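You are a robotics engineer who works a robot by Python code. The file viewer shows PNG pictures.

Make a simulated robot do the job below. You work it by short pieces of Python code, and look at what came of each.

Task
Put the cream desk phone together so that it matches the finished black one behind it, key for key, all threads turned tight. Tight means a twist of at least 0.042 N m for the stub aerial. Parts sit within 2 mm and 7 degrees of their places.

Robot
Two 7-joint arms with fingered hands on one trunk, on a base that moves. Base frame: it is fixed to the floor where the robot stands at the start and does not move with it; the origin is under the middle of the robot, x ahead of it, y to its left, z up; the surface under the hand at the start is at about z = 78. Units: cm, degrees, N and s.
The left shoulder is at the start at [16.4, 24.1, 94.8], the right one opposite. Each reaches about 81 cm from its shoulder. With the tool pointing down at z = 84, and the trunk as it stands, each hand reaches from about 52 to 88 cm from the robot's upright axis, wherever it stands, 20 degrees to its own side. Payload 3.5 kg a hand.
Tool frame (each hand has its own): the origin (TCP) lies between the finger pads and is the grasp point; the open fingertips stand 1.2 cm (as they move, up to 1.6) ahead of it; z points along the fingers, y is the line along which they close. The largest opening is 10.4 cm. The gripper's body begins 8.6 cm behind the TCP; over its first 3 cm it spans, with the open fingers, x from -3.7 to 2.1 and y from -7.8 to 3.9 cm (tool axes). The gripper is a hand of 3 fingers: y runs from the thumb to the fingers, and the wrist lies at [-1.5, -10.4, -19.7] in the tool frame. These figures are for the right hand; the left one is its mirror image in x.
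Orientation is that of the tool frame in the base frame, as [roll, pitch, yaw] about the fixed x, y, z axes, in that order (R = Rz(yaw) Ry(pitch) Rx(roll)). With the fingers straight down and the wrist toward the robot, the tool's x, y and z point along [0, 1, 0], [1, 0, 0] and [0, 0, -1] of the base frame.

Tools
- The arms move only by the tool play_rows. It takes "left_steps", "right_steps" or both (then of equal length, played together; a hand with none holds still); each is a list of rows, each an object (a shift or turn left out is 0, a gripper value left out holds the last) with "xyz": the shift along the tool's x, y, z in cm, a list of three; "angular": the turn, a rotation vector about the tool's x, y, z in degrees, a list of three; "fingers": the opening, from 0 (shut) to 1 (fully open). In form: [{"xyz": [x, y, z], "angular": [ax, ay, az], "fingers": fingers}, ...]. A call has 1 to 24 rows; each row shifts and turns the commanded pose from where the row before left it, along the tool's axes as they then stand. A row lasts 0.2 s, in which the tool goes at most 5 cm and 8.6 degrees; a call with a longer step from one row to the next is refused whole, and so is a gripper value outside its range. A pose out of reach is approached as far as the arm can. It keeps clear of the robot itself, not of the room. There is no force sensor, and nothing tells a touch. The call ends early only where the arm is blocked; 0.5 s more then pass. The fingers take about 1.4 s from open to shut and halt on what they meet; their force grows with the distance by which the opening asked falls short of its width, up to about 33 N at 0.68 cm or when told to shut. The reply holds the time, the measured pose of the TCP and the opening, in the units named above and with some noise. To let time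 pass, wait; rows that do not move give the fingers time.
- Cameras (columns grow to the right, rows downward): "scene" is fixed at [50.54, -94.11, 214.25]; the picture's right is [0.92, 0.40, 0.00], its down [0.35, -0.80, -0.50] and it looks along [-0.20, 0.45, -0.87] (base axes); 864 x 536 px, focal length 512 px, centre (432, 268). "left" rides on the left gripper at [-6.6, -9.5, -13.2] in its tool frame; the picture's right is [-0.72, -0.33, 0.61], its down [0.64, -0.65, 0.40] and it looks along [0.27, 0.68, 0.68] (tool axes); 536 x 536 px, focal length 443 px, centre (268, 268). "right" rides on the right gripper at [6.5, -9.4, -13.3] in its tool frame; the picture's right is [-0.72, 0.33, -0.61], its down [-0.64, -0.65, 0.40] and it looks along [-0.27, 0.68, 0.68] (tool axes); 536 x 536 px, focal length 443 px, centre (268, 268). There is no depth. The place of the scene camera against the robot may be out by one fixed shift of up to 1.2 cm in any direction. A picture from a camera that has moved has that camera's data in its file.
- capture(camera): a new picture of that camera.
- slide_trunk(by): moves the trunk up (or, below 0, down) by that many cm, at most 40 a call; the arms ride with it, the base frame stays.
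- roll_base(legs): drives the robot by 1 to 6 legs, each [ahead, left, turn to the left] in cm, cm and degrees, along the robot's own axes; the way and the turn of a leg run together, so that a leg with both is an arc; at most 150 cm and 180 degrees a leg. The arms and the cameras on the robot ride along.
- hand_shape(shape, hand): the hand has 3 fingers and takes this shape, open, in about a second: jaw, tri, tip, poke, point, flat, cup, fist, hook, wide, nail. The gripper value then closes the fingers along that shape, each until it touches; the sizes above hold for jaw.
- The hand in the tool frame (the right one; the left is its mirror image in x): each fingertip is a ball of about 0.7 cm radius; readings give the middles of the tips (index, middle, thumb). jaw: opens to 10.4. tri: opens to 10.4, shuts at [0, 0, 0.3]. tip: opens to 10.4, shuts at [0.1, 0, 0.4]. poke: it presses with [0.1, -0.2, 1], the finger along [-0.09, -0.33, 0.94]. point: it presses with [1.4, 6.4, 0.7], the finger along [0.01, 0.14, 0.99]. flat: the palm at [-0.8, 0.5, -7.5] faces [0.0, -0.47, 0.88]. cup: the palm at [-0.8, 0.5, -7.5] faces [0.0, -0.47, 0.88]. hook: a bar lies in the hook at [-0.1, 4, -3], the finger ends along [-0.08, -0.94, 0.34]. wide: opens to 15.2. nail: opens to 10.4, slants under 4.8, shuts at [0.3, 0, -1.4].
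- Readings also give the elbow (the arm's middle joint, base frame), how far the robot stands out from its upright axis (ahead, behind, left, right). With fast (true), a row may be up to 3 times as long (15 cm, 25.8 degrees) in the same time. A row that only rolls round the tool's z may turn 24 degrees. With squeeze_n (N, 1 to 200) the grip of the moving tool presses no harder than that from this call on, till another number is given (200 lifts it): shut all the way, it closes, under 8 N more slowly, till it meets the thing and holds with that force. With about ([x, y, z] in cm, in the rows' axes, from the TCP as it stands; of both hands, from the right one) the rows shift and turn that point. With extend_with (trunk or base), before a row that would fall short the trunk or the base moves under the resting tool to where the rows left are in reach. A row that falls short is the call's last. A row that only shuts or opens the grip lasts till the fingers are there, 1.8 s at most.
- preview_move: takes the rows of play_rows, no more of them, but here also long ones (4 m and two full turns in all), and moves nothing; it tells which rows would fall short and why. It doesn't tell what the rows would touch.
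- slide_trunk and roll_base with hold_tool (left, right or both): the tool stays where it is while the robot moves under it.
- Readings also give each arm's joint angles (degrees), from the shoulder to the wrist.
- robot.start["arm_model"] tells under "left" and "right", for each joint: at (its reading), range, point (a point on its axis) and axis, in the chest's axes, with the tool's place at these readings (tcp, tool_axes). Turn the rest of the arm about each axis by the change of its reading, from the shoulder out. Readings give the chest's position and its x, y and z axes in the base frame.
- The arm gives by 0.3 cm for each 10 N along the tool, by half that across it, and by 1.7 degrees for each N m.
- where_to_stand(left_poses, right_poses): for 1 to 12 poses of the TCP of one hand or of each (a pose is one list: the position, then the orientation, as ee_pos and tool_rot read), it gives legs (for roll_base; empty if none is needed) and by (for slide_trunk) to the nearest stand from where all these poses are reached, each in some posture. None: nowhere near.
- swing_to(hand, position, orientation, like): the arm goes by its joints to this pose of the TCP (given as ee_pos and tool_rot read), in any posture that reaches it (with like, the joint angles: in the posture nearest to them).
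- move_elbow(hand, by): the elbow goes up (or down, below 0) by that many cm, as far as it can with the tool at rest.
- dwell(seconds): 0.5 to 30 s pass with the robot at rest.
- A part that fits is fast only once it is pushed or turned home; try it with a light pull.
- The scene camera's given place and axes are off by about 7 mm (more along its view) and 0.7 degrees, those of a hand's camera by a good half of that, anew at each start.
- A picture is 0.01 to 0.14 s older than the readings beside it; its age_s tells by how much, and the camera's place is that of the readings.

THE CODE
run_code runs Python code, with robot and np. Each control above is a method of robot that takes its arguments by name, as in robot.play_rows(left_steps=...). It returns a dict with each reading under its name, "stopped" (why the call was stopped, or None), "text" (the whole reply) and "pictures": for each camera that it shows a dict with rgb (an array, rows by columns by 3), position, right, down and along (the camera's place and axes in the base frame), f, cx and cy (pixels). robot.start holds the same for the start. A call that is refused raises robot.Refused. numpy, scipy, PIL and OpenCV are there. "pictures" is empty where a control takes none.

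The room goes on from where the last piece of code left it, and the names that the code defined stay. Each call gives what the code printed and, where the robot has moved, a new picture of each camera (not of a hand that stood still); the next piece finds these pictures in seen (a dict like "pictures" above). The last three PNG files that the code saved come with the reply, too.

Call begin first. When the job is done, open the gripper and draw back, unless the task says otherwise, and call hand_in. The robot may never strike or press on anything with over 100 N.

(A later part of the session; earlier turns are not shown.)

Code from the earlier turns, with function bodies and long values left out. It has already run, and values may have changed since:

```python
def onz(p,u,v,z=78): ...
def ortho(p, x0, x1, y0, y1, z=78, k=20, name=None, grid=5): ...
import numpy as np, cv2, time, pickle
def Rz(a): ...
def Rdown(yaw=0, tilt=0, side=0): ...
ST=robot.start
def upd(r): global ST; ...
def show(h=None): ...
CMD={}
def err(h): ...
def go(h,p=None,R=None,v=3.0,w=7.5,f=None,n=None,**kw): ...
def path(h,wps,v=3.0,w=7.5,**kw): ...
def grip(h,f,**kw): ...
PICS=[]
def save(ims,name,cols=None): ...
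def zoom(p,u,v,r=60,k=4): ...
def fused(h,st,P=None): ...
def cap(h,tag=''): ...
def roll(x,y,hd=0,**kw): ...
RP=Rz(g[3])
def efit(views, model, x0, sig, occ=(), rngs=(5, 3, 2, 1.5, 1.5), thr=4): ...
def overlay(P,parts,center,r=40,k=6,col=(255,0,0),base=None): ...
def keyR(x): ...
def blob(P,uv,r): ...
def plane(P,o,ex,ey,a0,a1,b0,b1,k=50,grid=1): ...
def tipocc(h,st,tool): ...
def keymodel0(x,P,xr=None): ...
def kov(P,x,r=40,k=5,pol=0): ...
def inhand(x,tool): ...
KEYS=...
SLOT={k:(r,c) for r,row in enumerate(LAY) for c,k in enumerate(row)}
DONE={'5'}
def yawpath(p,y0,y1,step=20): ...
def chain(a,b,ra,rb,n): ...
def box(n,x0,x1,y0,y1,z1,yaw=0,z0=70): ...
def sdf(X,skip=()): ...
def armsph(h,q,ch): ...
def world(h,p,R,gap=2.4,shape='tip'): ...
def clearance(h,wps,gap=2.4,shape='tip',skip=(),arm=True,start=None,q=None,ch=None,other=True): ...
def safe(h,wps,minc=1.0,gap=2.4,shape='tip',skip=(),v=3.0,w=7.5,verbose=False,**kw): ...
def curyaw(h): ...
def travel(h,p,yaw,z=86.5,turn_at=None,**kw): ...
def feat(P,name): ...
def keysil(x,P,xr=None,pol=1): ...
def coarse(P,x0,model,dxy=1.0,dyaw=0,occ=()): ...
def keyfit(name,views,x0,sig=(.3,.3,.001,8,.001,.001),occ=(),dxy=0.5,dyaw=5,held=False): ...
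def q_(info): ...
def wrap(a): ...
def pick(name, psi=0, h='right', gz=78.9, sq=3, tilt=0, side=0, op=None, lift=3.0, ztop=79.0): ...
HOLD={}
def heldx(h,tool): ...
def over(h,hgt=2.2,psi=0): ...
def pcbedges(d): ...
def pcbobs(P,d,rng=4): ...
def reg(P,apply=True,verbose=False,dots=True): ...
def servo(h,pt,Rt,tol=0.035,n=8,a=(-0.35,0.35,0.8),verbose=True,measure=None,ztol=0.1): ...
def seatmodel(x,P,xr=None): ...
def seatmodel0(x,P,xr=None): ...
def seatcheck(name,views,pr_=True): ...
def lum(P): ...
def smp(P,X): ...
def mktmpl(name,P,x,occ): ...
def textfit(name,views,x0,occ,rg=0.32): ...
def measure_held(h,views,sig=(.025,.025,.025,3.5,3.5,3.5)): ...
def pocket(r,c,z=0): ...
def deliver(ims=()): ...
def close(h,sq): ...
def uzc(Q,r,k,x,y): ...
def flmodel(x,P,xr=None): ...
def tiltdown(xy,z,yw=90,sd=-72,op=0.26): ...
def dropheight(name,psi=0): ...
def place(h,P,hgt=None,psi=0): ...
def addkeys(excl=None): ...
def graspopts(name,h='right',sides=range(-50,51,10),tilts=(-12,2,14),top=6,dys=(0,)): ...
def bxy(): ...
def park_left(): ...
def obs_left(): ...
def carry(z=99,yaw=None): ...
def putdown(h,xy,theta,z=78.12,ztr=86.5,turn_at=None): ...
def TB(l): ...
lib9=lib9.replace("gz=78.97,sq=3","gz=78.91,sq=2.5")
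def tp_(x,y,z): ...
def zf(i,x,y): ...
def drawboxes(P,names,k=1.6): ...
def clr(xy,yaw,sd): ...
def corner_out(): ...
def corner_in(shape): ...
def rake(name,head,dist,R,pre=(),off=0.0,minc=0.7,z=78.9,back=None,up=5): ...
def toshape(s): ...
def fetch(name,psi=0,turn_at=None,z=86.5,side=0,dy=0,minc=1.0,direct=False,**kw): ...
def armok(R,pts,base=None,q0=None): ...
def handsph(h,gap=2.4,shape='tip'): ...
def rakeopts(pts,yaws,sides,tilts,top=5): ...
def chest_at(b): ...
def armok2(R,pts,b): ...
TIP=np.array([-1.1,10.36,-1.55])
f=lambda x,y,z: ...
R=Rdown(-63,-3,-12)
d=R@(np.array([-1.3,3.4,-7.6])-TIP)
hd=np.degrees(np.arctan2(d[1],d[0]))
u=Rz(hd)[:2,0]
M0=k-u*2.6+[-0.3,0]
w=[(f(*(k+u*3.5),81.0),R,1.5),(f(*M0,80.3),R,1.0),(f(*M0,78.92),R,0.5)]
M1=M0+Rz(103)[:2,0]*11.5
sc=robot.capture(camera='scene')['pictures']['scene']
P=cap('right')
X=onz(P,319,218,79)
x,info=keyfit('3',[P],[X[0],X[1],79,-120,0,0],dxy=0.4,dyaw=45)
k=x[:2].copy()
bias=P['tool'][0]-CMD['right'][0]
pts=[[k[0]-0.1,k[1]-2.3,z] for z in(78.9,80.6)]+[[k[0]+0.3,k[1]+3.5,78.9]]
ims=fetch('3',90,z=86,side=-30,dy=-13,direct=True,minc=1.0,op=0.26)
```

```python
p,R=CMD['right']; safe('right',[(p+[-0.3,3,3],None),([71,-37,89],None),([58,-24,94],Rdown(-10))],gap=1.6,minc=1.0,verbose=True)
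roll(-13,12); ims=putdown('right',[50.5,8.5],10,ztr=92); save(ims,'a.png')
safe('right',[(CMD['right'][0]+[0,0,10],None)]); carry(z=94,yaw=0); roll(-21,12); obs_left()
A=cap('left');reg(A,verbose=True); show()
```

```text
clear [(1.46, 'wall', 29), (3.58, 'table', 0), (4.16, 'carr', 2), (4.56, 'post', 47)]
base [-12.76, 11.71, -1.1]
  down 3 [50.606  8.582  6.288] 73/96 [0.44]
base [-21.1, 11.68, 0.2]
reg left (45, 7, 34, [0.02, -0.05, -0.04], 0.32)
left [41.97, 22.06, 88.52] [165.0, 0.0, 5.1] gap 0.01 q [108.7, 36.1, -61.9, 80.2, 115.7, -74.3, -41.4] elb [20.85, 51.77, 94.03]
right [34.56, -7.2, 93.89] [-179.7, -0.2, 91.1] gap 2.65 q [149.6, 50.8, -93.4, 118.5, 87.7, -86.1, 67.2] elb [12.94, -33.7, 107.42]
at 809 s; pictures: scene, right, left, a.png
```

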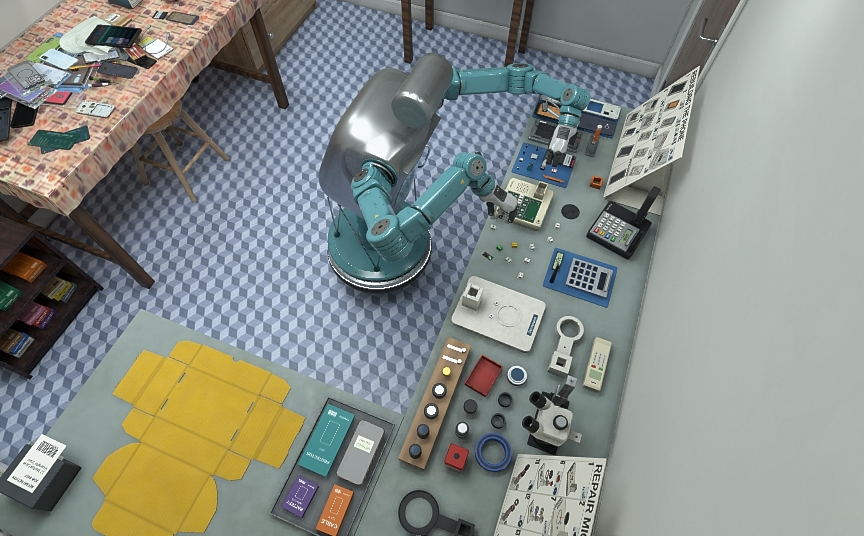

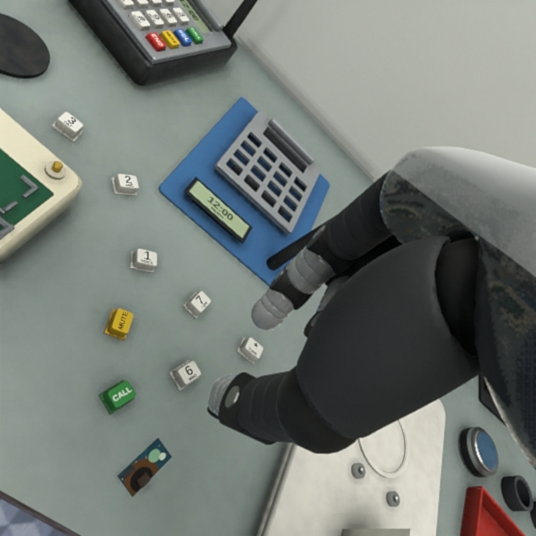

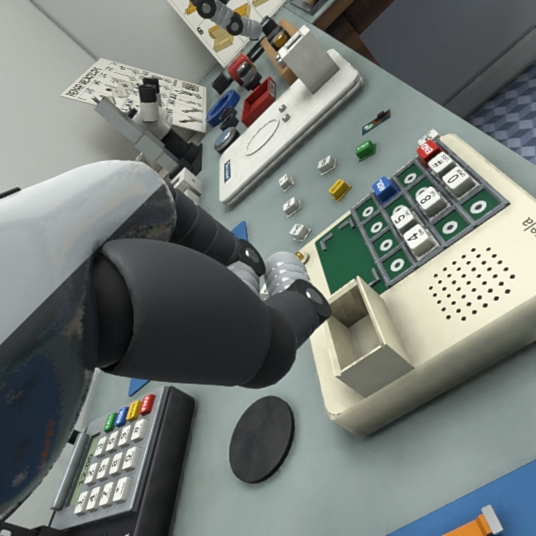

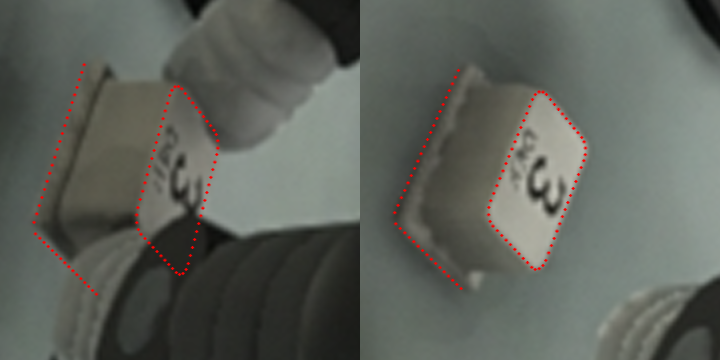

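```python
def checkall(views):
    bad=[]
    for k in DONE:
        x=seatcheck(k,views,False); r,c=SLOT[k]; e=RP.T@(x[:3]-pocket(r,c,1.0))
        if abs(e).max()>0.12 or abs(x[3:]).max()>6: bad.append((k,e.round(2),x[3:].round(0)))
    print('  doubtful:',bad)
def seat(name,**kw):
    ims=fetch(name,**kw); return deliver(ims)
save(seat('MUTE'),'a.png')
```

```text
clear [(2.44, 'table', 10), (3.27, 'k6', 0), (3.48, 'kCALL', 0), (4.03, 'k7', 0)]
  at grasp [(1.97, 'k6', 2), (2.83, 'kCALL', 0), (2.97, 'k7', 2)]
MUTE hover [ 40.024  -3.891 108.085] 57/67
  at key [-0.134 -0.092 -0.044] 107.9 68/90
  close [(1.5, 0.67, 2.29), (2.0, 0.65, 2.29)]
  gap 0.65 [[0.01, 0.98, 0.46], [-0.91, -0.37, -5.26], [0.02, -1.38, 0.33]]
  reg (19, 5, 58, [0.03, 0.0, -0.02], 0.18) (45, 5, 34, [0.0, -0.04, -0.05], 0.27)
  held [ 0.212 -0.307  1.271] shift [-0.16 -0.03 -0.03] text-edge [0.01 0.03 0.  ] [0.61, 0.62] rot [2.2 3.2 0.8] 78/103
  drop 1.14
  servo [[0.01, -0.01, 0.06]] (17, 4, 54, [0.02, 0.01, -0.03], 0.23)
  held [ 0.192 -0.325  1.265] shift [0.01 0.05 0.  ] text-edge [ 0.01 -0.01  0.  ] [0.65, 0.49] rot [-1.7  4.5 -0.4] 52/107
  bottom [-0.025 -0.006  1.083] [-1.5  1.3 -3.6]
  seat MUTE [0.011 0.023 1.012] [-0.9 -0.3 -1.2] 103/124
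at 828 s; pictures: scene, right, a.png
```

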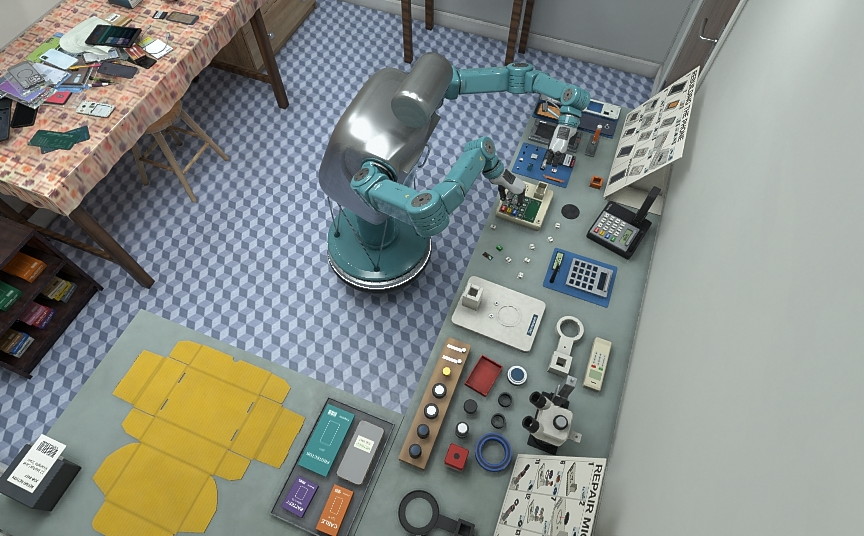

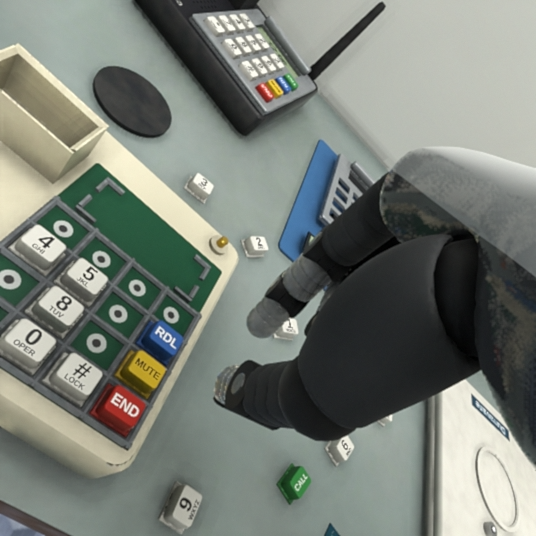

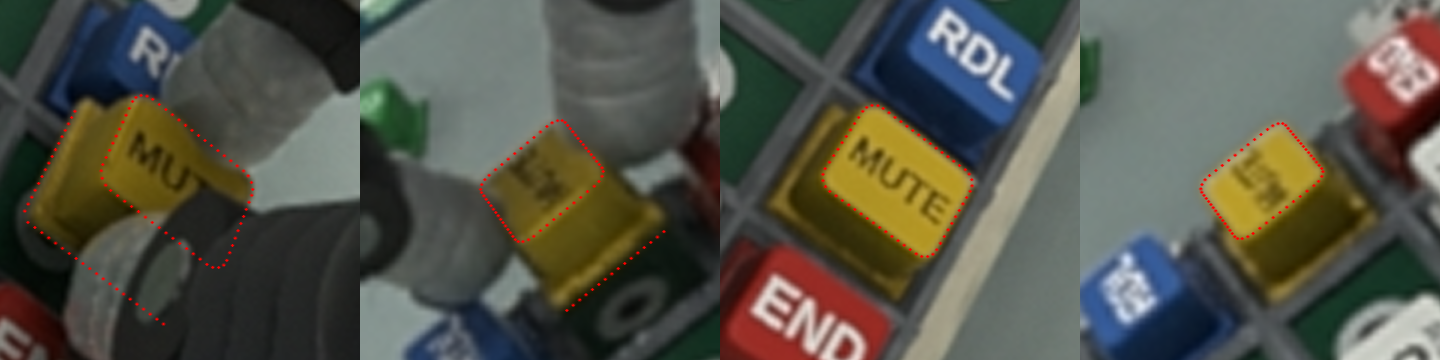

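```python
def seat(name,**kw):
    ims=fetch(name,**kw); o=deliver(ims); x=seatcheck(name,PICS[-2:],False); r,c=SLOT[name]
    if abs(x[:3]-pocket(r,c,1.0)).max()>0.1 or abs(x[3:]).max()>6: save(o,'c.png'); raise RuntimeError('not seated')
    return o
o=seat('CALL'); save(o,'a.png'); o+=seat('6'); save(o,'a.png',4)
```

```text
clear [(2.44, 'table', 10), (2.5, 'pcbx', 0), (3.85, 'k6', 0), (5.4, 'phone', 0)]
  at grasp [(0.93, 'pcbx', 1), (3.21, 'k6', 1), (5.05, 'k9', 11)]
CALL hover [36.097 -6.777 65.886] 57/77
  at key [-0.048 -0.145 -0.125] 66.2 58/86
  close [(1.4, 0.47, 2.22), (1.9, 0.63, 2.22), (2.4, 0.63, 2.22)]
  gap 0.63 [[0.14, 1.01, 0.35], [-0.8, -0.28, -5.14], [0.0, -1.21, 0.32]]
  reg (0, 1, 55, [0.05, 0.04, -0.1], 0.18) (45, 5, 34, [0.03, -0.03, -0.05], 0.29)
  held [ 0.165 -0.177  1.24 ] shift [0.04 0.07 0.08] text-edge [ 0.    0.03 -0.01] [0.87, 0.73] rot [3.6 0.6 1.2] 66/89
  drop 1.12
  servo [[-0.25, 0.04, 0.18], [0.07, -0.03, 0.11], [-0.01, 0.02, 0.13], [0.04, -0.02, 0.05]] (0, 4, 54, [0.04, -0.04, 0.07], 0.19)
  held [ 0.187 -0.252  1.176] shift [-0.07  0.03  0.06] text-edge [ 0.01  0.03 -0.03] [0.87, 0.68] rot [3.5 0.9 0.4] 58/104
  bottom [-0.118  0.045  1.136] [-1.2  0.4 -0.2]
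  servo [[0.11, -0.05, -0.01], [0.0, 0.0, -0.0]] (0, 2, 55, [0.06, -0.0, 0.02], 0.17)
  held [ 0.172 -0.241  1.205] shift [ 0.02 -0.01 -0.03] text-edge [ 0.03  0.01 -0.03] [0.87, 0.67] rot [3.1 1.7 0.8] 58/94
  bottom [ 0.005 -0.016  1.1  ] [-0.9  1.1 -0.5]
  seat CALL [0.053 0.012 0.998] [ 0.5 -3.7  1.8] 80/123
clear [(2.44, 'table', 10), (3.57, 'k7', 10), (3.65, 'pcbx', 0), (5.09, 'k*', 0)]
  at grasp [(2.76, 'pcbx', 1), (2.83, 'k7', 11), (4.63, 'k*', 0)]
6 hover [40.107 -9.942 65.835] 55/72
  at key [ 0.014 -0.004 -0.115] 65.5 56/88
  close [(1.2, 0.49, 2.3), (1.7, 0.49, 2.3)]
  gap 0.49 [[0.07, 1.1, 0.39], [-0.95, -0.34, -5.11], [0.03, -1.2, 0.43]]
  reg (29, 3, 54, [0.04, -0.0, -0.02], 0.19) (45, 4, 34, [0.02, -0.08, -0.05], 0.28)
  held [ 0.114 -0.148  1.269] shift [-0.06  0.03  0.04] text-edge [0.03 0.03 0.01] [0.69, 0.67] rot [2.9 2.2 0.4] 72/94
  drop 0.45
  servo [[-0.02, 0.05, -0.03], [-0.07, 0.04, 0.07], [0.01, -0.02, 0.04]] (30, 4, 48, [0.1, -0.06, -0.03], 0.24)
  held [ 0.088 -0.156  1.273] shift [ 0.02  0.04 -0.01] text-edge [ 0.01 -0.03  0.  ] [0.69, 0.67] rot [-1.2  4.   0.1] 65/88
  bottom [-0.025 -0.012  0.411] [-1.   1.9 -4.3]
  seat 6 [0.007 0.019 1.017] [-1.4  0.  -2. ] 117/124
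at 873 s; pictures: scene, right, a.png
```

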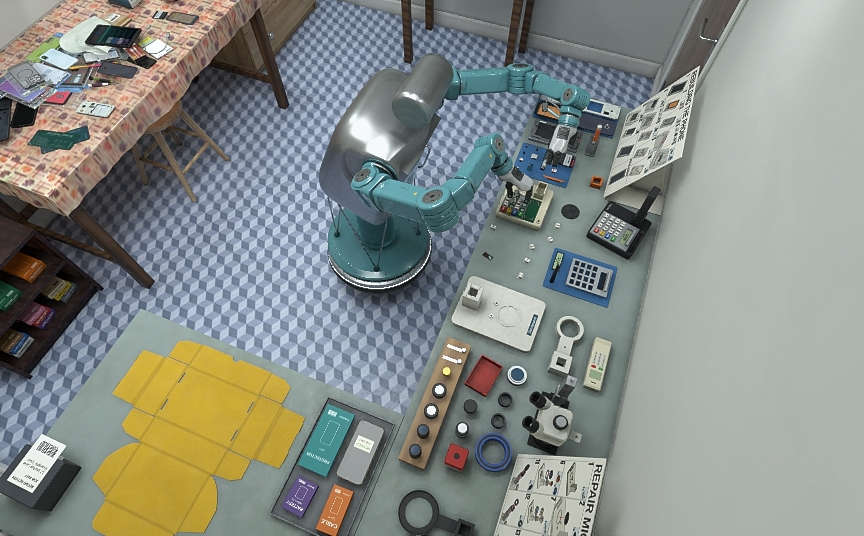

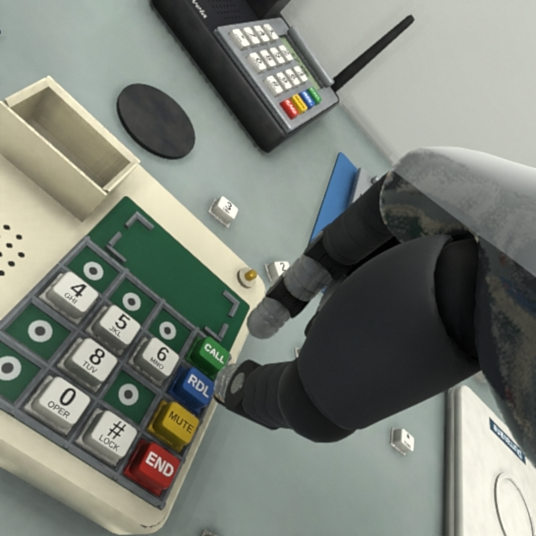

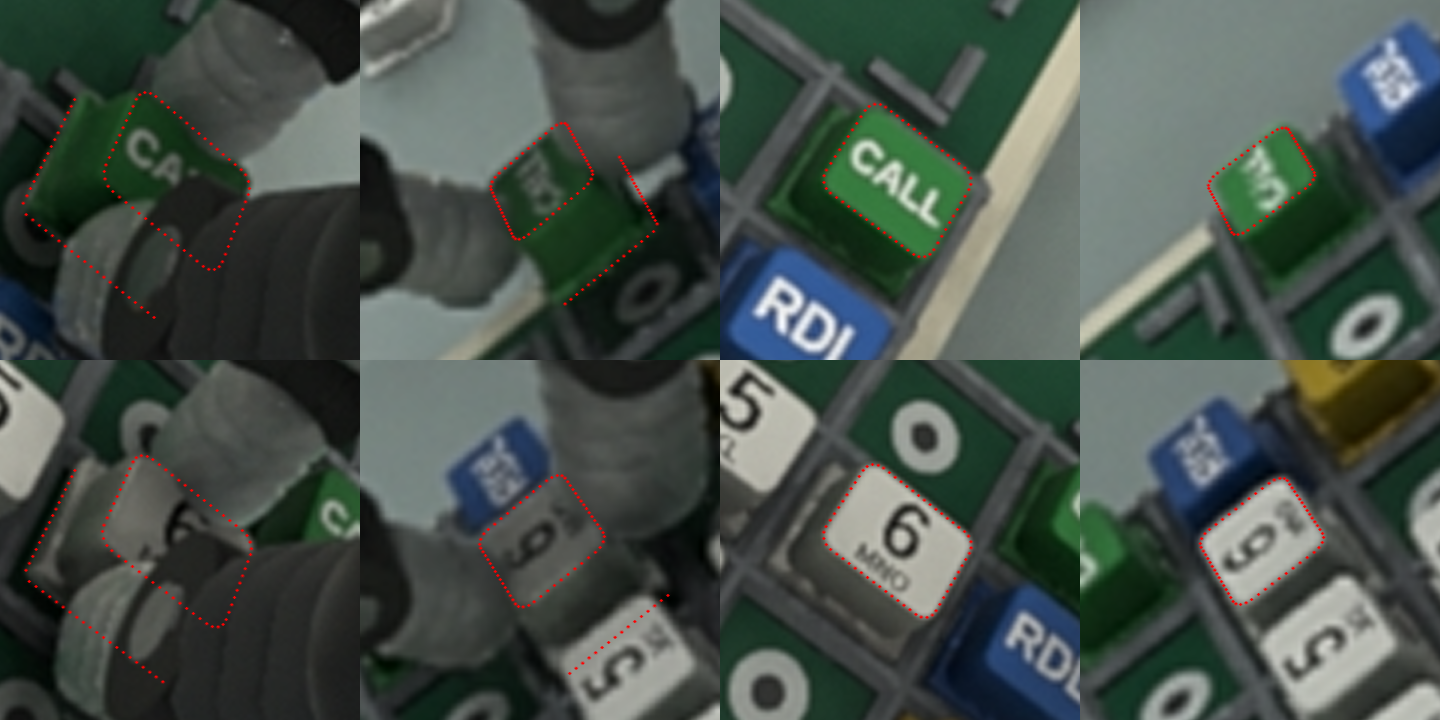

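```python
o=seat('3'); save(o[2:],'a.png'); o2=seat('*'); save(o[2:]+o2[2:],'a.png')
```

```text
clear [(1.78, 'phone', 2), (2.44, 'table', 10), (3.27, 'otherarm', 35), (4.57, 'k2', 0)]
  at grasp [(0.74, 'phone', 4), (2.83, 'otherarm', 35), (4.05, 'k2', 1)]
3 hover [50.56   8.523  5.785] 43/64
  at key [ 0.     0.026 -0.101] 6.1 55/87
  close [(1.6, 0.92, 2.3), (2.1, 0.87, 2.3)]
  gap 0.86 [[0.07, 1.21, 0.32], [-0.91, -0.41, -5.29], [0.0, -1.09, 0.29]]
  reg (10, 3, 48, [0.01, 0.0, 0.02], 0.25) (45, 3, 34, [0.03, -0.04, -0.01], 0.25)
  held [ 0.091 -0.039  1.303] shift [ 0.06 -0.03 -0.  ] text-edge [0.03 0.01 0.  ] [0.83, 0.7] rot [2.5 3.  0.6] 84/107
  drop 1.12
  servo [[0.12, 0.02, 0.02], [-0.03, -0.06, 0.06], [0.15, -0.06, -0.05], [0.03, -0.03, -0.02]] (13, 3, 50, [0.05, -0.01, -0.05], 0.26)
  held [0.108 0.009 1.322] shift [ 0.02  0.01 -0.02] text-edge [ 0.03  0.01 -0.02] [0.8, 0.68] rot [ 2.6  1.6 -0.1] 68/92
  bottom [0.006 0.038 1.119] [-0.7 -1.   0. ]
  seat 3 [-0.02  -0.01   1.019] [-1.3  0.3 -2.3] 109/124
clear [(2.44, 'table', 10), (4.19, 'aerial', 14), (4.66, 'k7', 10), (4.79, 'mbase', 0)]
  at grasp [(3.63, 'mbase', 19), (4.22, 'k7', 10), (4.25, 'aerial', 14)]
* hover [ 45.199 -13.68    0.256] 48/68
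  at key [-0.042 -0.068 -0.167] 0.7 58/86
  at key [-0.048 -0.067 -0.172] 0.5 58/85
  at key [-0.055  0.052 -0.168] 0.7 52/85
  close [(1.3, 0.52, 2.23), (1.8, 0.51, 2.23)]
  gap 0.53 [[0.06, 0.98, 0.44], [-0.85, -0.36, -5.11], [-0.01, -1.25, 0.43]]
  reg (45, 1, 23, [-0.01, -0.08, 0.01], 0.28) (45, 2, 35, [0.01, -0.04, 0.04], 0.31)
  held [ 0.209 -0.16   1.262] shift [-0.01  0.06  0.1 ] text-edge [0.01 0.03 0.02] [0.59, 0.72] rot [ 2.7  2.2 -0.6] 68/97
Traceback (most recent call last):
  File "code104", line 1, in <module>
    o=seat('3'); save(o[2:],'a.png'); o2=seat('*'); save(o[2:]+o2[2:],'a.png')
                                         ~~~~^^^^^
  File "code103", line 3, in seat
    ims=fetch(name,**kw); o=deliver(ims); x=seatcheck(name,PICS[-2:],False); r,c=SLOT[name]
                            ~~~~~~~^^^^^
  File "code46", line 23, in deliver
    save(list(ims)+i2,'c.png'); raise RuntimeError('doubtful in-hand fit')
                                ^^^^^^^^^^^^^^^^^^^^^^^^^^^^^^^^^^^^^^^^^^
RuntimeError: doubtful in-hand fit
at 904 s; pictures: scene, right, a.png, c.png
```

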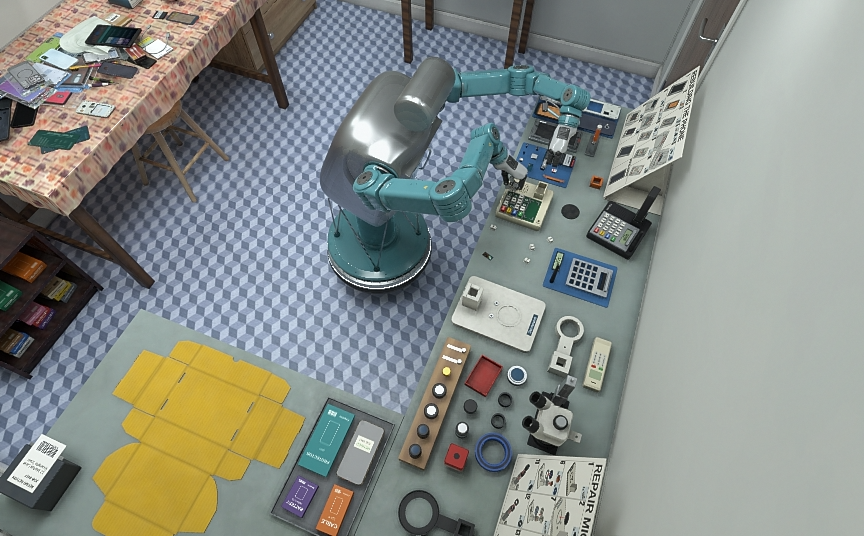

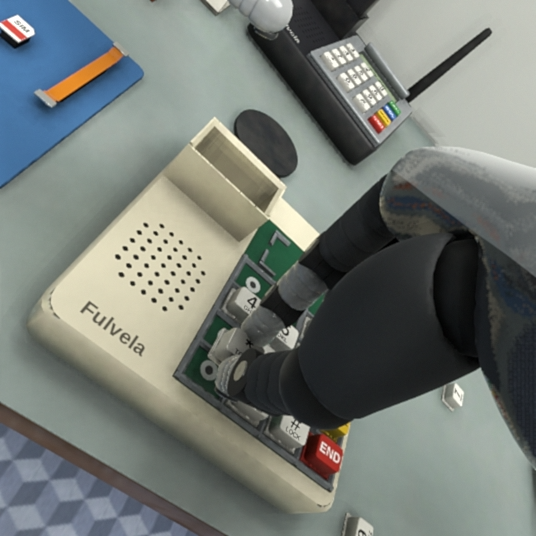

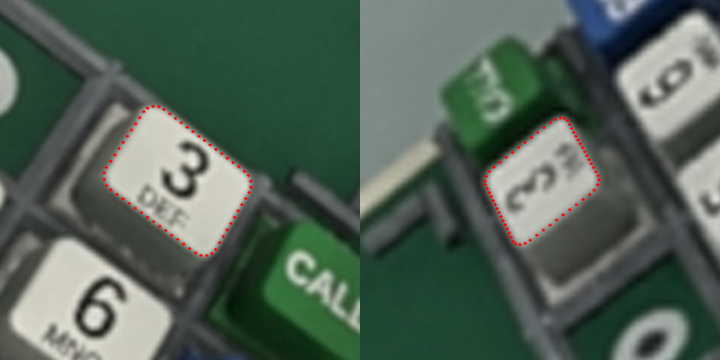

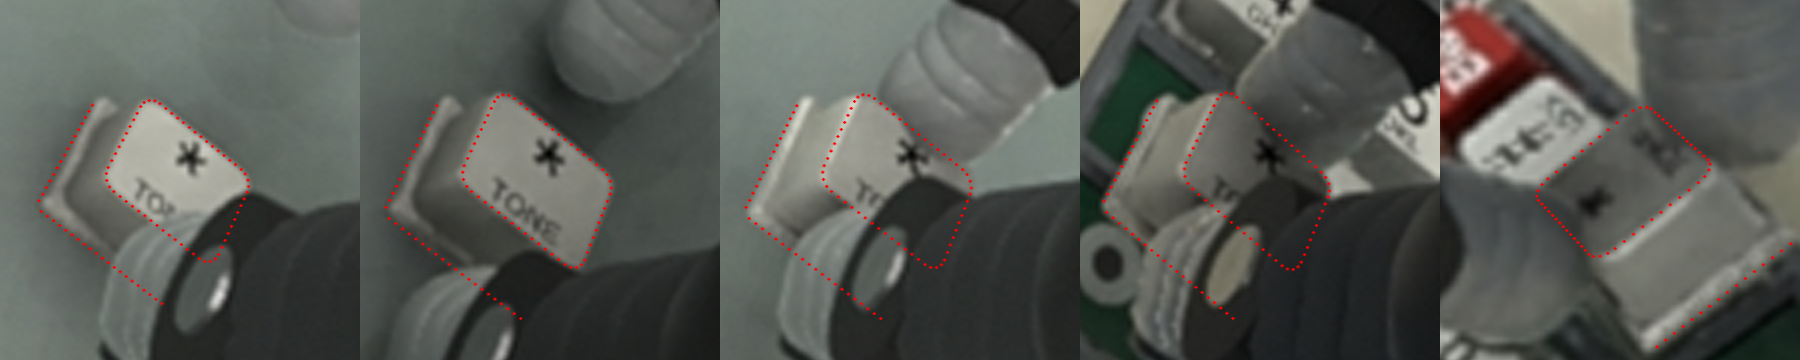

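```python
lib9=lib9.replace("gz=78.91","gz=78.95").replace("abs(e[2])<0.13","-0.2<e[2]<0.13");exec(lib9)
def deliver(ims=()):
    P,i2=over('right'); name=HOLD['right'][0]
    x2,ncc=textfit(name,[P,PICS[-1]],heldx('right',P['tool']),tipocc('right',ST,P['tool']),0.12)
    if ncc[0]<0.5 or ncc[1]<0.4 or abs(x2[:3]-heldx('right',P['tool'])[:3]).max()>0.07:
        save(list(ims)+i2,'c.png'); raise RuntimeError('doubtful in-hand fit')
    return place('right',P)
o=place('right',PICS[-2]); x=seatcheck('*',PICS[-2:],False); assert abs(x[:3]-pocket(3,0,1.0)).max()<0.1
o2=seat('7'); save(o[2:]+o2[2:],'a.png')
```

```text
drop 0.45
  servo [[0.04, -0.09, -0.09], [-0.02, -0.03, -0.04]] (45, 0, 20, [0.1, -0.05, 0.04], 0.27)
  held [ 0.129 -0.141  1.249] shift [-0.02 -0.06  0.02] text-edge [ 0.    0.03 -0.01] [0.59, 0.69] rot [1.4 0.1 3.4] 75/110
  bottom [ 0.045 -0.048  0.505] [ 3.7 -2.1 -1.2]
  seat * [0.007 0.043 1.02 ] [-0.6  0.1 -2.4] 94/124
clear [(2.44, 'table', 10), (2.45, 'k1', 10), (4.61, 'phone', 10), (5.96, 'aerial', 26)]
  at grasp [(1.1, 'k1', 11), (4.74, 'mblock', 45), (5.13, 'aerial', 26)]
7 hover [45.523 -7.834 81.588] 58/78
  at key [ 0.104  0.075 -0.028] 81.6 67/91
  close [(1.3, 0.53, 2.32), (1.8, 0.53, 2.32)]
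  gap 0.54 [[0.14, 0.74, 0.38], [-0.79, -0.41, -5.24], [0.03, -1.58, 0.29]]
  reg (45, 0, 17, [0.04, 0.03, 0.02], 0.32) (45, 1, 35, [-0.01, -0.08, 0.03], 0.27)
  held [-0.161  0.052  1.279] shift [ 0.02 -0.12 -0.01] text-edge [ 0.05 -0.04 -0.04] [0.55, 0.41] rot [ 0.2  0.3 -0.8] 25/63
  drop 1.1
  servo [[0.1, 0.0, -0.09], [-0.05, 0.04, -0.04], [0.09, -0.03, -0.05], [-0.02, 0.01, -0.03]] (45, 0, 19, [0.04, -0.01, -0.03], 0.28)
  held [-0.153  0.094  1.368] shift [ 0.05 -0.04 -0.09] text-edge [ 0.03 -0.03 -0.04] [0.58, 0.4] rot [2.8 0.5 2.6] 38/64
  bottom [0.058 0.    1.042] [2.9 0.4 2.7]
  seat 7 [-0.12   0.057  1.129] [-8.1  9.9 -3.5] 109/124
Traceback (most recent call last):
  File "code105", line 10, in <module>
    o2=seat('7'); save(o[2:]+o2[2:],'a.png')
  File "code103", line 4, in seat
    if abs(x[:3]-pocket(r,c,1.0)).max()>0.1 or abs(x[3:]).max()>6: save(o,'c.png'); raise RuntimeError('not seated')
                                                                                    ^^^^^^^^^^^^^^^^^^^^^^^^^^^^^^^^
RuntimeError: not seated
at 933 s; pictures: scene, right, c.png
```

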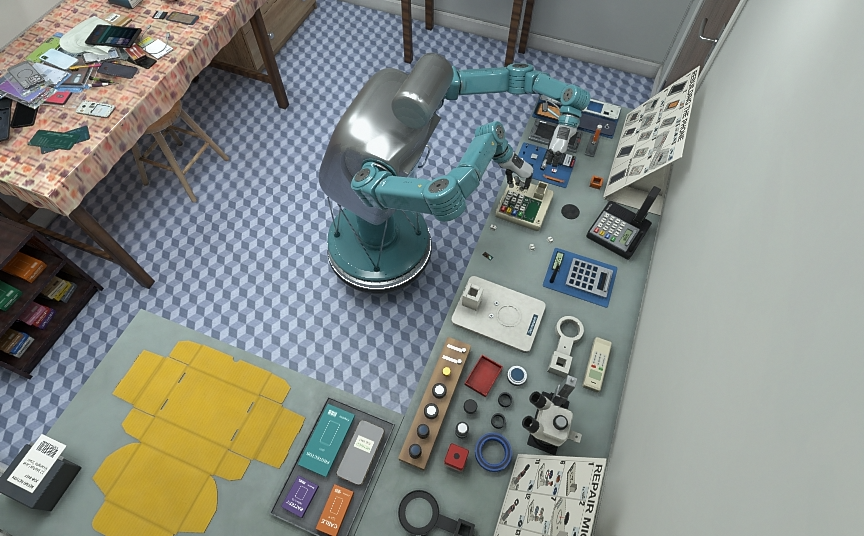

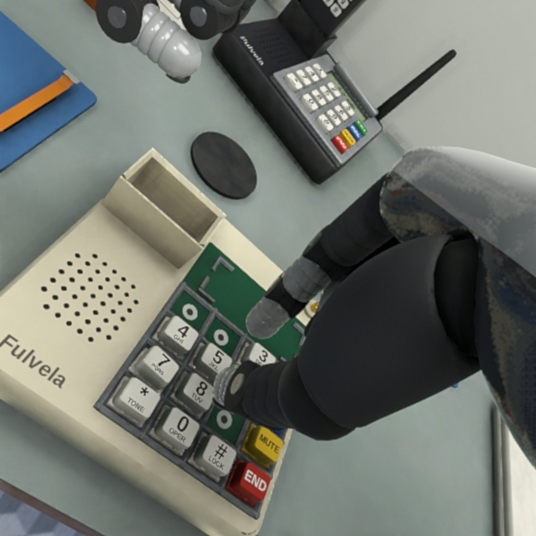

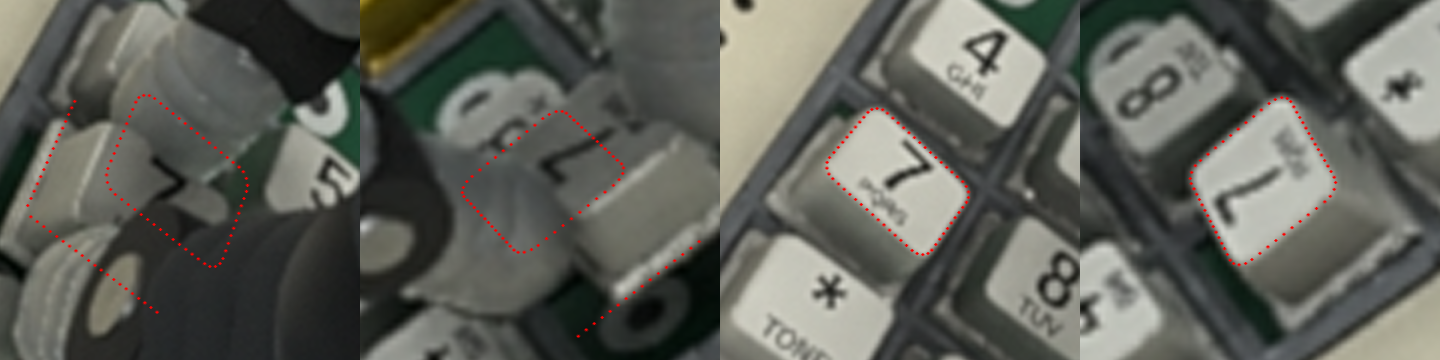

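```python
go('right',CMD['right'][0]+[-2,-3,4]); upd(robot.hand_shape(shape='poke',hand='right')); upd(robot.dwell(seconds=0.5)); print(ST['right_fingertips'])
PK=np.array([0.1,-0.2,1.0]); R=Rdown(0,0)
r,c=SLOT['7']; st_=pocket(r,c,1.0)+[-1.15,-0.1,0]
safe('right',[(st_+[0,0,2.5]-R@PK,R),(st_+[0,0,0.6]-R@PK,R,0.7)],skip=('phone',),verbose=True)
P=cap('right');reg(P,verbose=True);A=cap('left');reg(A);tp,tR=P['tool'];print(tp+tR@PK-pocket(r,c),ST['right_fingertips'])
save([plane(A,pocket(r,c,0)+[0,-0.1,0],[1,0,0],[0,0,-1],-3.5,2.5,-4,0.5,110),zoom(P,250,355,60,4)],'a.png')
```

```text
[[0.23, 0.1, 0.3], [-0.85, -0.38, -4.71], [0.62, -0.28, -4.08]]
clear [(3.22, 'cradle', 14), (4.63, 'table', 10), (6.24, 'otherarm', 18), (12.01, 'k9', 0)]
reg right (45, 1, 21, [0.06, -0.04, 0.03], 0.31)
[-1.219  0.086  1.654] [[0.23, 0.1, 0.3], [-0.85, -0.38, -4.71], [0.62, -0.28, -4.08]]
at 937 s; pictures: scene, right, a.png
```

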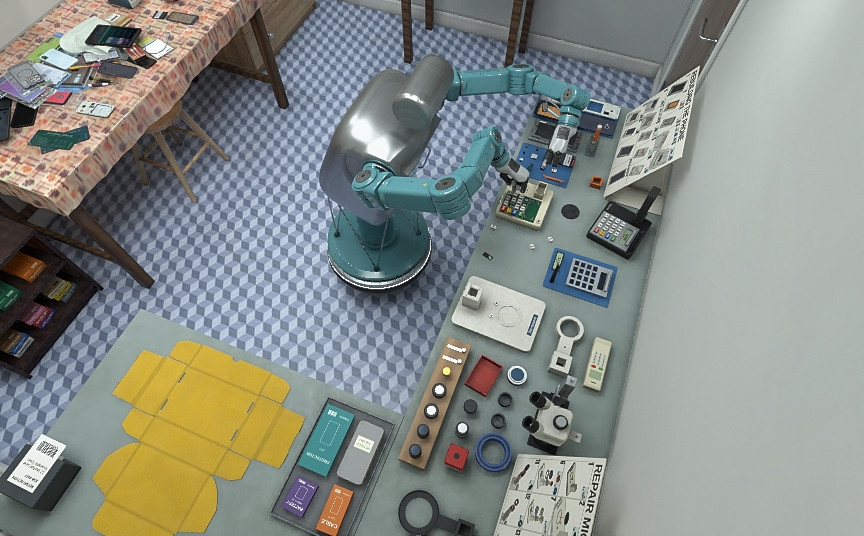

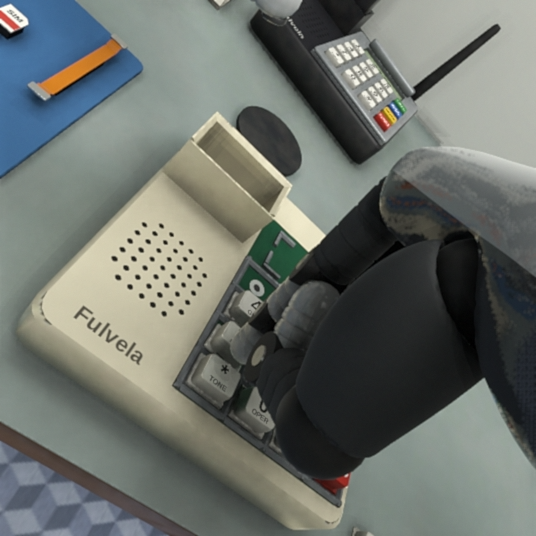

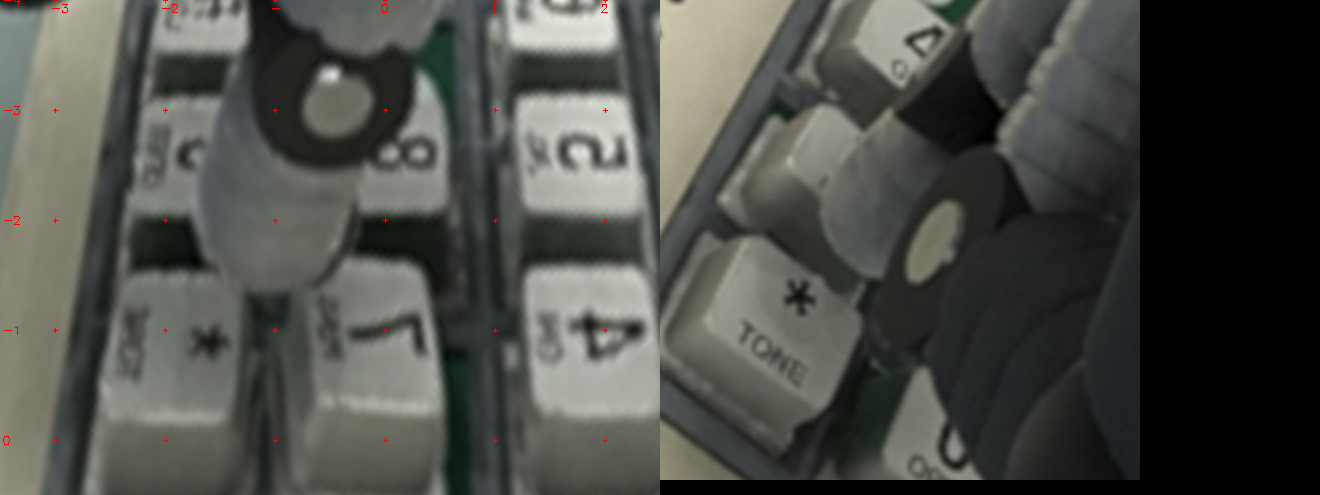

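```python
PK=np.array([0.2,0.0,0.98]); bias=tp-CMD['right'][0]
f=lambda x,y,z: pocket(r,c)+np.array([x,y,z])-R@PK-bias
path('right',[(f(-1.15,-0.15,1.6),R,0.5),(f(-1.1,-0.15,1.12),R,0.25)])
P=cap('right');reg(P);print(P['tool'][0]+P['tool'][1]@PK-pocket(r,c));A=cap('left');reg(A);ims=[plane(A,pocket(r,c,0)+[0,-0.1,0],[1,0,0],[0,0,-1],-3,2,-3,0.5,90)]
go('right',f(-0.4,-0.15,1.12),v=0.12)
P=cap('right');reg(P);print(P['tool'][0]+P['tool'][1]@PK-pocket(r,c));A=cap('left');reg(A);ims+=[plane(A,pocket(r,c,0)+[0,-0.1,0],[1,0,0],[0,0,-1],-3,2,-3,0.5,90)]
path('right',[(f(-0.4,-0.15,2.0),R,0.4),(f(-0.4,-3,5),R,2)])
P2=cap('right');reg(P2);A=cap('left');reg(A);ims+=[plane(A,pocket(r,c,0)+[0,-0.1,0],[1,0,0],[0,0,-1],-3,2,-3,0.5,90)]
x=seatcheck('7',[P2,A]);seatcheck('*',[P2,A]);save(ims,'a.png')
```

```text
[-1.093 -0.2    1.028]
[-0.325 -0.135  1.086]
  seat 7 [ 0.031 -0.01   1.003] [-0.6  0.4 -2. ] 100/124
  seat * [0.011 0.032 1.008] [-0.4  0.2 -2. ] 104/124
at 942 s; pictures: scene, right, a.png
```

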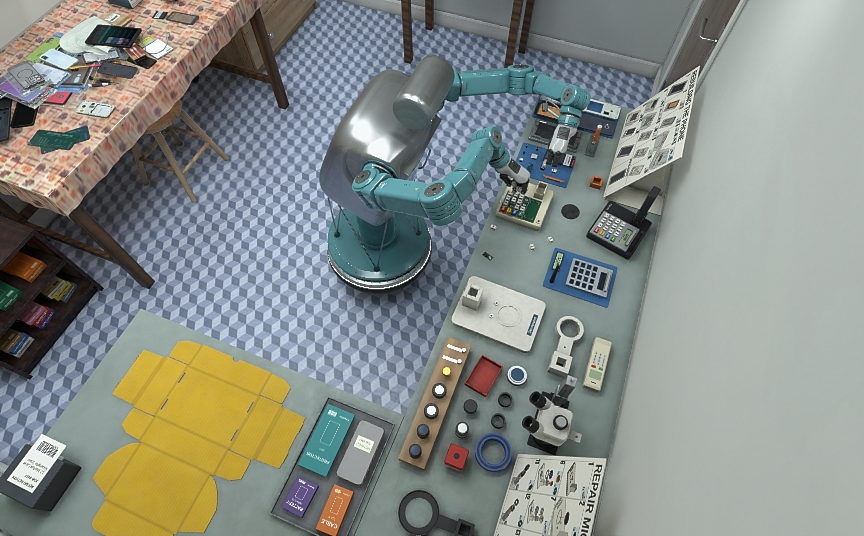

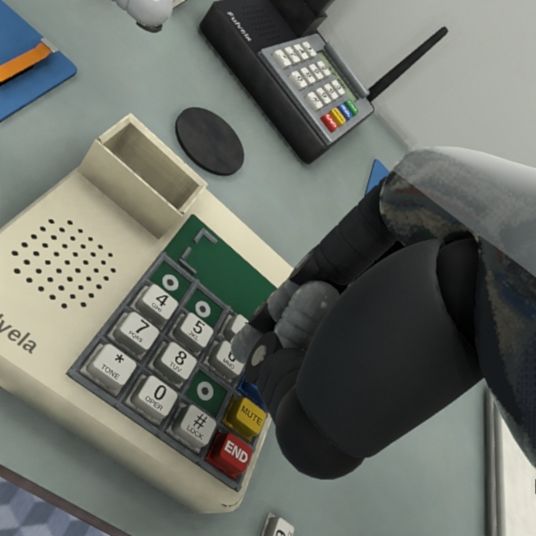

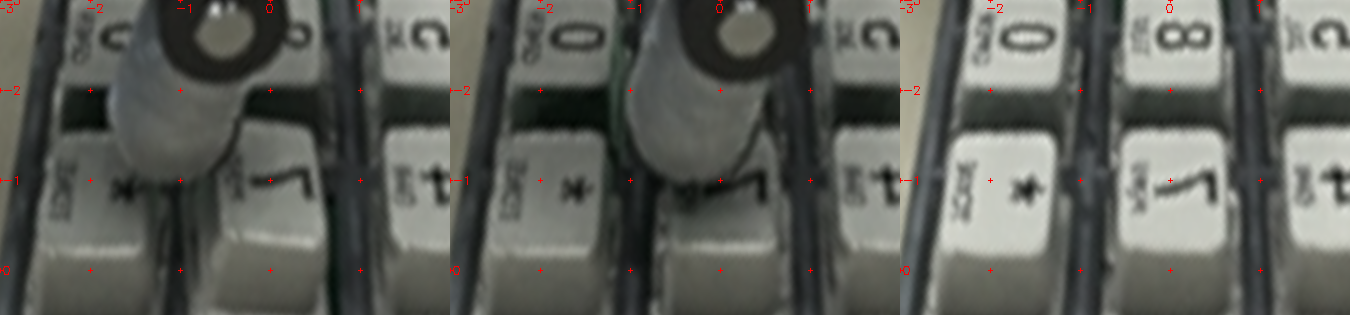

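```python
def deliver(ims=()):
    name,kb,kR=HOLD['right']; t=ST['right_fingertips']; ky=(t[0][1]+t[2][1])/2+0.0; top=kb+kR[:,2]
    HOLD['right']=(name,kb+[0,(ky-top[1])*0.85,0],kR)
    P,i2=over('right')
    x2,ncc=textfit(name,[P,PICS[-1]],heldx('right',P['tool']),tipocc('right',ST,P['tool']),0.12)
    if ncc[0]<0.6 or ncc[1]<0.55 or abs(x2[:3]-heldx('right',P['tool'])[:3]).max()>0.05:
        save(list(ims)+i2,'c.png'); raise RuntimeError('doubtful in-hand fit')
    return place('right',P)
box('cradle',39.9,43.4,15.3,20.7,83.8)
safe('right',[([34,0,88],None)]); upd(robot.hand_shape(shape='tip',hand='right')); grip('right',0.22)
o=seat('9',minc=0.8,op=0.22); save(o,'a.png'); o2=seat('2'); save(o+o2,'a.png',4)
```

```text
clear [(1.06, 'phone', 11), (2.44, 'table', 10), (7.06, 'pcbx', 2), (9.35, 'mblock', 46)]
  at grasp [(0.29, 'phone', 13), (6.01, 'pcbx', 2), (7.57, 'mblock', 46)]
9 hover [31.567 -0.147 88.895] 49/74
  at key [ 0.077  0.131 -0.103] 88.2 52/89
  close [(1.4, 1.05, 2.31), (1.9, 0.97, 2.31), (2.4, 0.97, 2.31)]
  gap 0.97 [[0.11, 1.06, 0.44], [-0.87, -0.37, -5.06], [0.05, -1.25, 0.32]]
  reg (42, 2, 55, [0.01, -0.04, 0.02], 0.23) (45, 2, 35, [0.05, -0.09, 0.02], 0.24)
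  held [ 0.12  -0.16   1.251] shift [-0.06  0.09  0.09] text-edge [0.03 0.01 0.  ] [0.88, 0.69] rot [3.2 1.8 1.7] 67/94
  drop 1.14
  servo [[0.03, 0.04, 0.02], [-0.01, 0.05, -0.06], [-0.02, 0.0, 0.12], [-0.04, -0.06, 0.08], [-0.02, 0.02, 0.06]] (40, 0, 47, [-0.0, -0.0, -0.01], 0.27)
  held [ 0.127 -0.115  1.243] shift [0.02 0.01 0.01] text-edge [ 0.01  0.02 -0.03] [0.86, 0.67] rot [3.1 0.6 2.1] 64/93
  bottom [ 0.068 -0.015  1.093] [ 0.  -1.2  0. ]
  servo [[-0.07, 0.02, 0.05], [0.03, 0.04, -0.03], [0.03, 0.02, -0.08]] (40, 0, 46, [0.12, 0.04, 0.01], 0.24)
  held [ 0.127 -0.128  1.241] shift [-0.01  0.    0.  ] text-edge [ 0.01  0.01 -0.03] [0.87, 0.68] rot [3.  0.9 2.3] 65/90
  bottom [-0.038 -0.016  1.219] [ 0.3 -0.9 -0.1]
  seat 9 [0.024 0.172 1.123] [ 7.1  1.3 10.2] 60/98
Traceback (most recent call last):
  File "code108", line 12, in <module>
    o=seat('9',minc=0.8,op=0.22); save(o,'a.png'); o2=seat('2'); save(o+o2,'a.png',4)
  File "code103", line 4, in seat
    if abs(x[:3]-pocket(r,c,1.0)).max()>0.1 or abs(x[3:]).max()>6: save(o,'c.png'); raise RuntimeError('not seated')
                                                                                    ^^^^^^^^^^^^^^^^^^^^^^^^^^^^^^^^
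RuntimeError: not seated
at 972 s; pictures: scene, right, c.png
```

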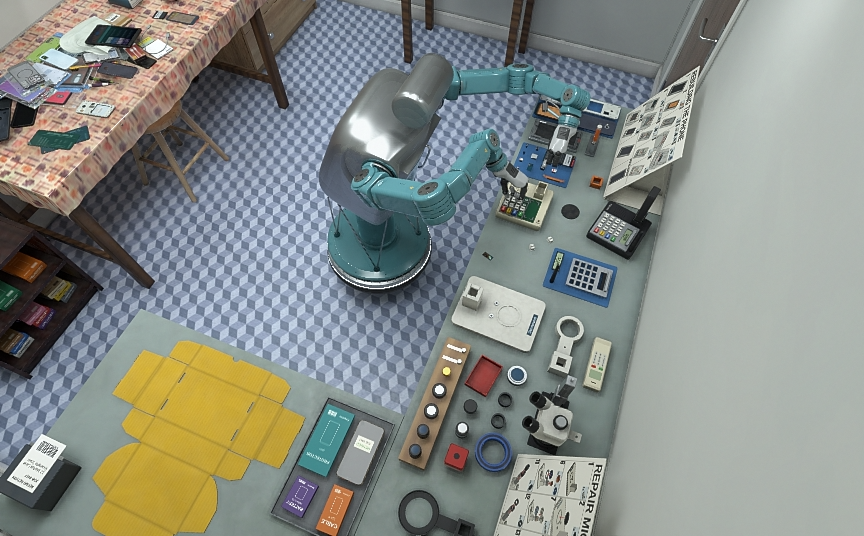

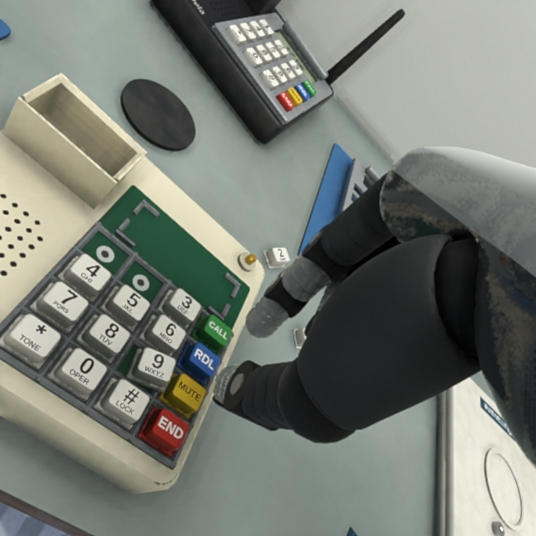

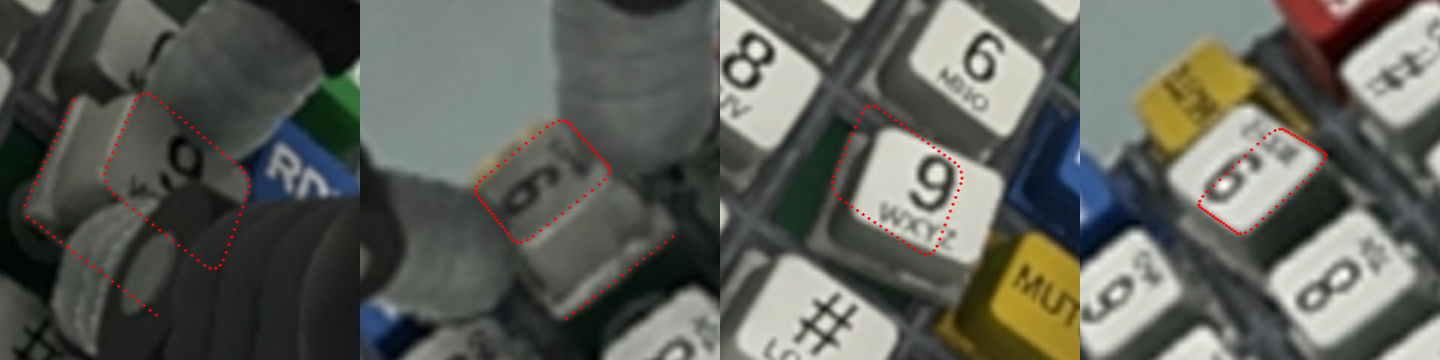

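```python
P2,A2=PICS[-2:]
def anyfit(name,views):
    r,c=SLOT[name];best=None
    for yw in(-12,0,12):
        for dy in(-.3,0,.3):
            x1,ncc=textfit(name,views,np.r_[pocket(r,c,1.1)+[0,dy,0],yw,0,0],[],0.32)
            if best is None or sum(ncc)>best[0]: best=(sum(ncc),x1)
    x,info=efit(views,seatmodel,best[1],(.1,.1,.1,8,8,8),[],(3,2,1.5,1.5)); print(name,x[:3]-pocket(r,c),x[3:].round(1),'bottom',x[:3]-keyR(x)[:,2]-pocket(r,c),q_(info)); return x
x=anyfit('9',[P2,A2]); print((x[:3]+np.array([[.59,.78,0],[.59,-.78,0],[-.59,-.78,0],[-.59,.78,0]])@keyR(x).T-pocket(2,2)).round(2))
save([overlay(Q,[seatmodel(x,Q)[0][0]],x[:3],r_,k_) for Q,r_,k_ in((P2,45,5),(A2,30,7.5))],'a.png')
```

```text
9 [ 0.083 -0.22   1.136] [  8.8   0.3 -10.3] bottom [ 0.105 -0.397  0.152] 120/124
[[ 0.55  0.63  0.99]
 [ 0.78 -0.89  1.27]
 [-0.38 -1.07  1.28]
 [-0.62  0.45  1.  ]]
at 972 s; pictures: a.png
```

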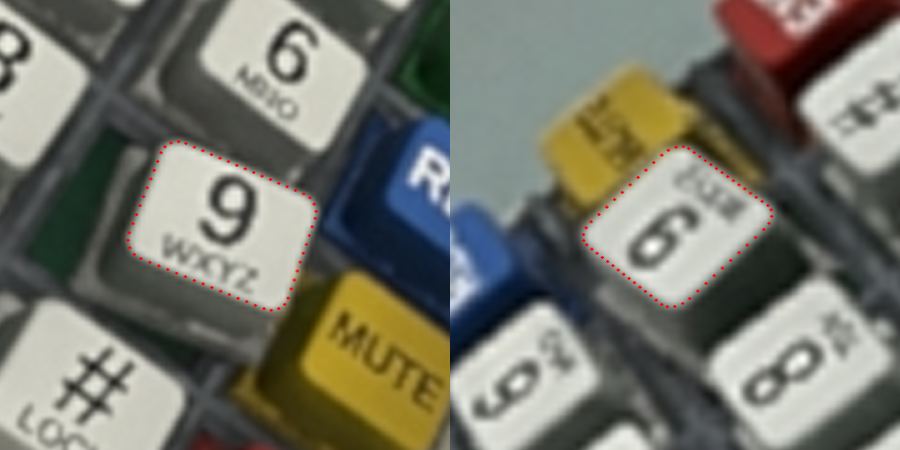

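```python
def brush(name,a,b,z=1.14):
    r,c=SLOT[name]; R=Rdown(0,0); PK=np.array([0.2,0.0,0.98])
    if ST['right_shape']!='poke':
        go('right',CMD['right'][0]+[-1,-2,3]); upd(robot.hand_shape(shape='poke',hand='right')); upd(robot.dwell(seconds=0.5))
    t=ST['right_fingertips'][0]; print(t); PK=np.array([(t[0]+.2)/2,t[1]/2,0.98])
    s=pocket(r,c)+np.r_[a,0]
    safe('right',[(s+[0,0,3.5]-R@PK,R),(s+[0,0,1.7]-R@PK,R,0.5)],skip=('phone',))
    P=cap('right');reg(P);bias=P['tool'][0]-CMD['right'][0]
    f=lambda xy,zz: pocket(r,c)+np.r_[xy,zz]-R@PK-bias
    path('right',[(f(a,1.6),R,0.5),(f(a,z+0.03),R,0.25)])
    P=cap('right');reg(P);e=P['tool'][0]+P['tool'][1]@PK-pocket(r,c);print(e)
    go('right',f(b,z+0.03),v=0.12)
    P=cap('right');reg(P);print(P['tool'][0]+P['tool'][1]@PK-pocket(r,c))
    path('right',[(f(b,2.0),R,0.4),(f([-0.4,-4],5),R,2)])
    P2=cap('right');reg(P2);A=cap('left');reg(A); return P2,A
P2,A2=brush('9',[0.35,-1.55],[0.05,-0.5]); x=anyfit('9',[P2,A2]); seatcheck('MUTE',[P2,A2])
save([overlay(Q,[seatmodel(x,Q)[0][0]],x[:3],r_,k_) for Q,r_,k_ in((P2,45,5),(A2,30,7.5))],'a.png')
```

```text
[0.22, 0.09, 0.27]
[ 0.346 -1.494  1.257]
[ 0.027 -0.65   1.352]
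9 [-0.007  0.024  1.013] [-0.8  0.4 -1.9] bottom [-0.015 -0.009  0.014] 109/124
  seat MUTE [ 0.005 -0.015  1.023] [-0.4 -0.2 -0.7] 100/124
at 982 s; pictures: scene, right, a.png
```

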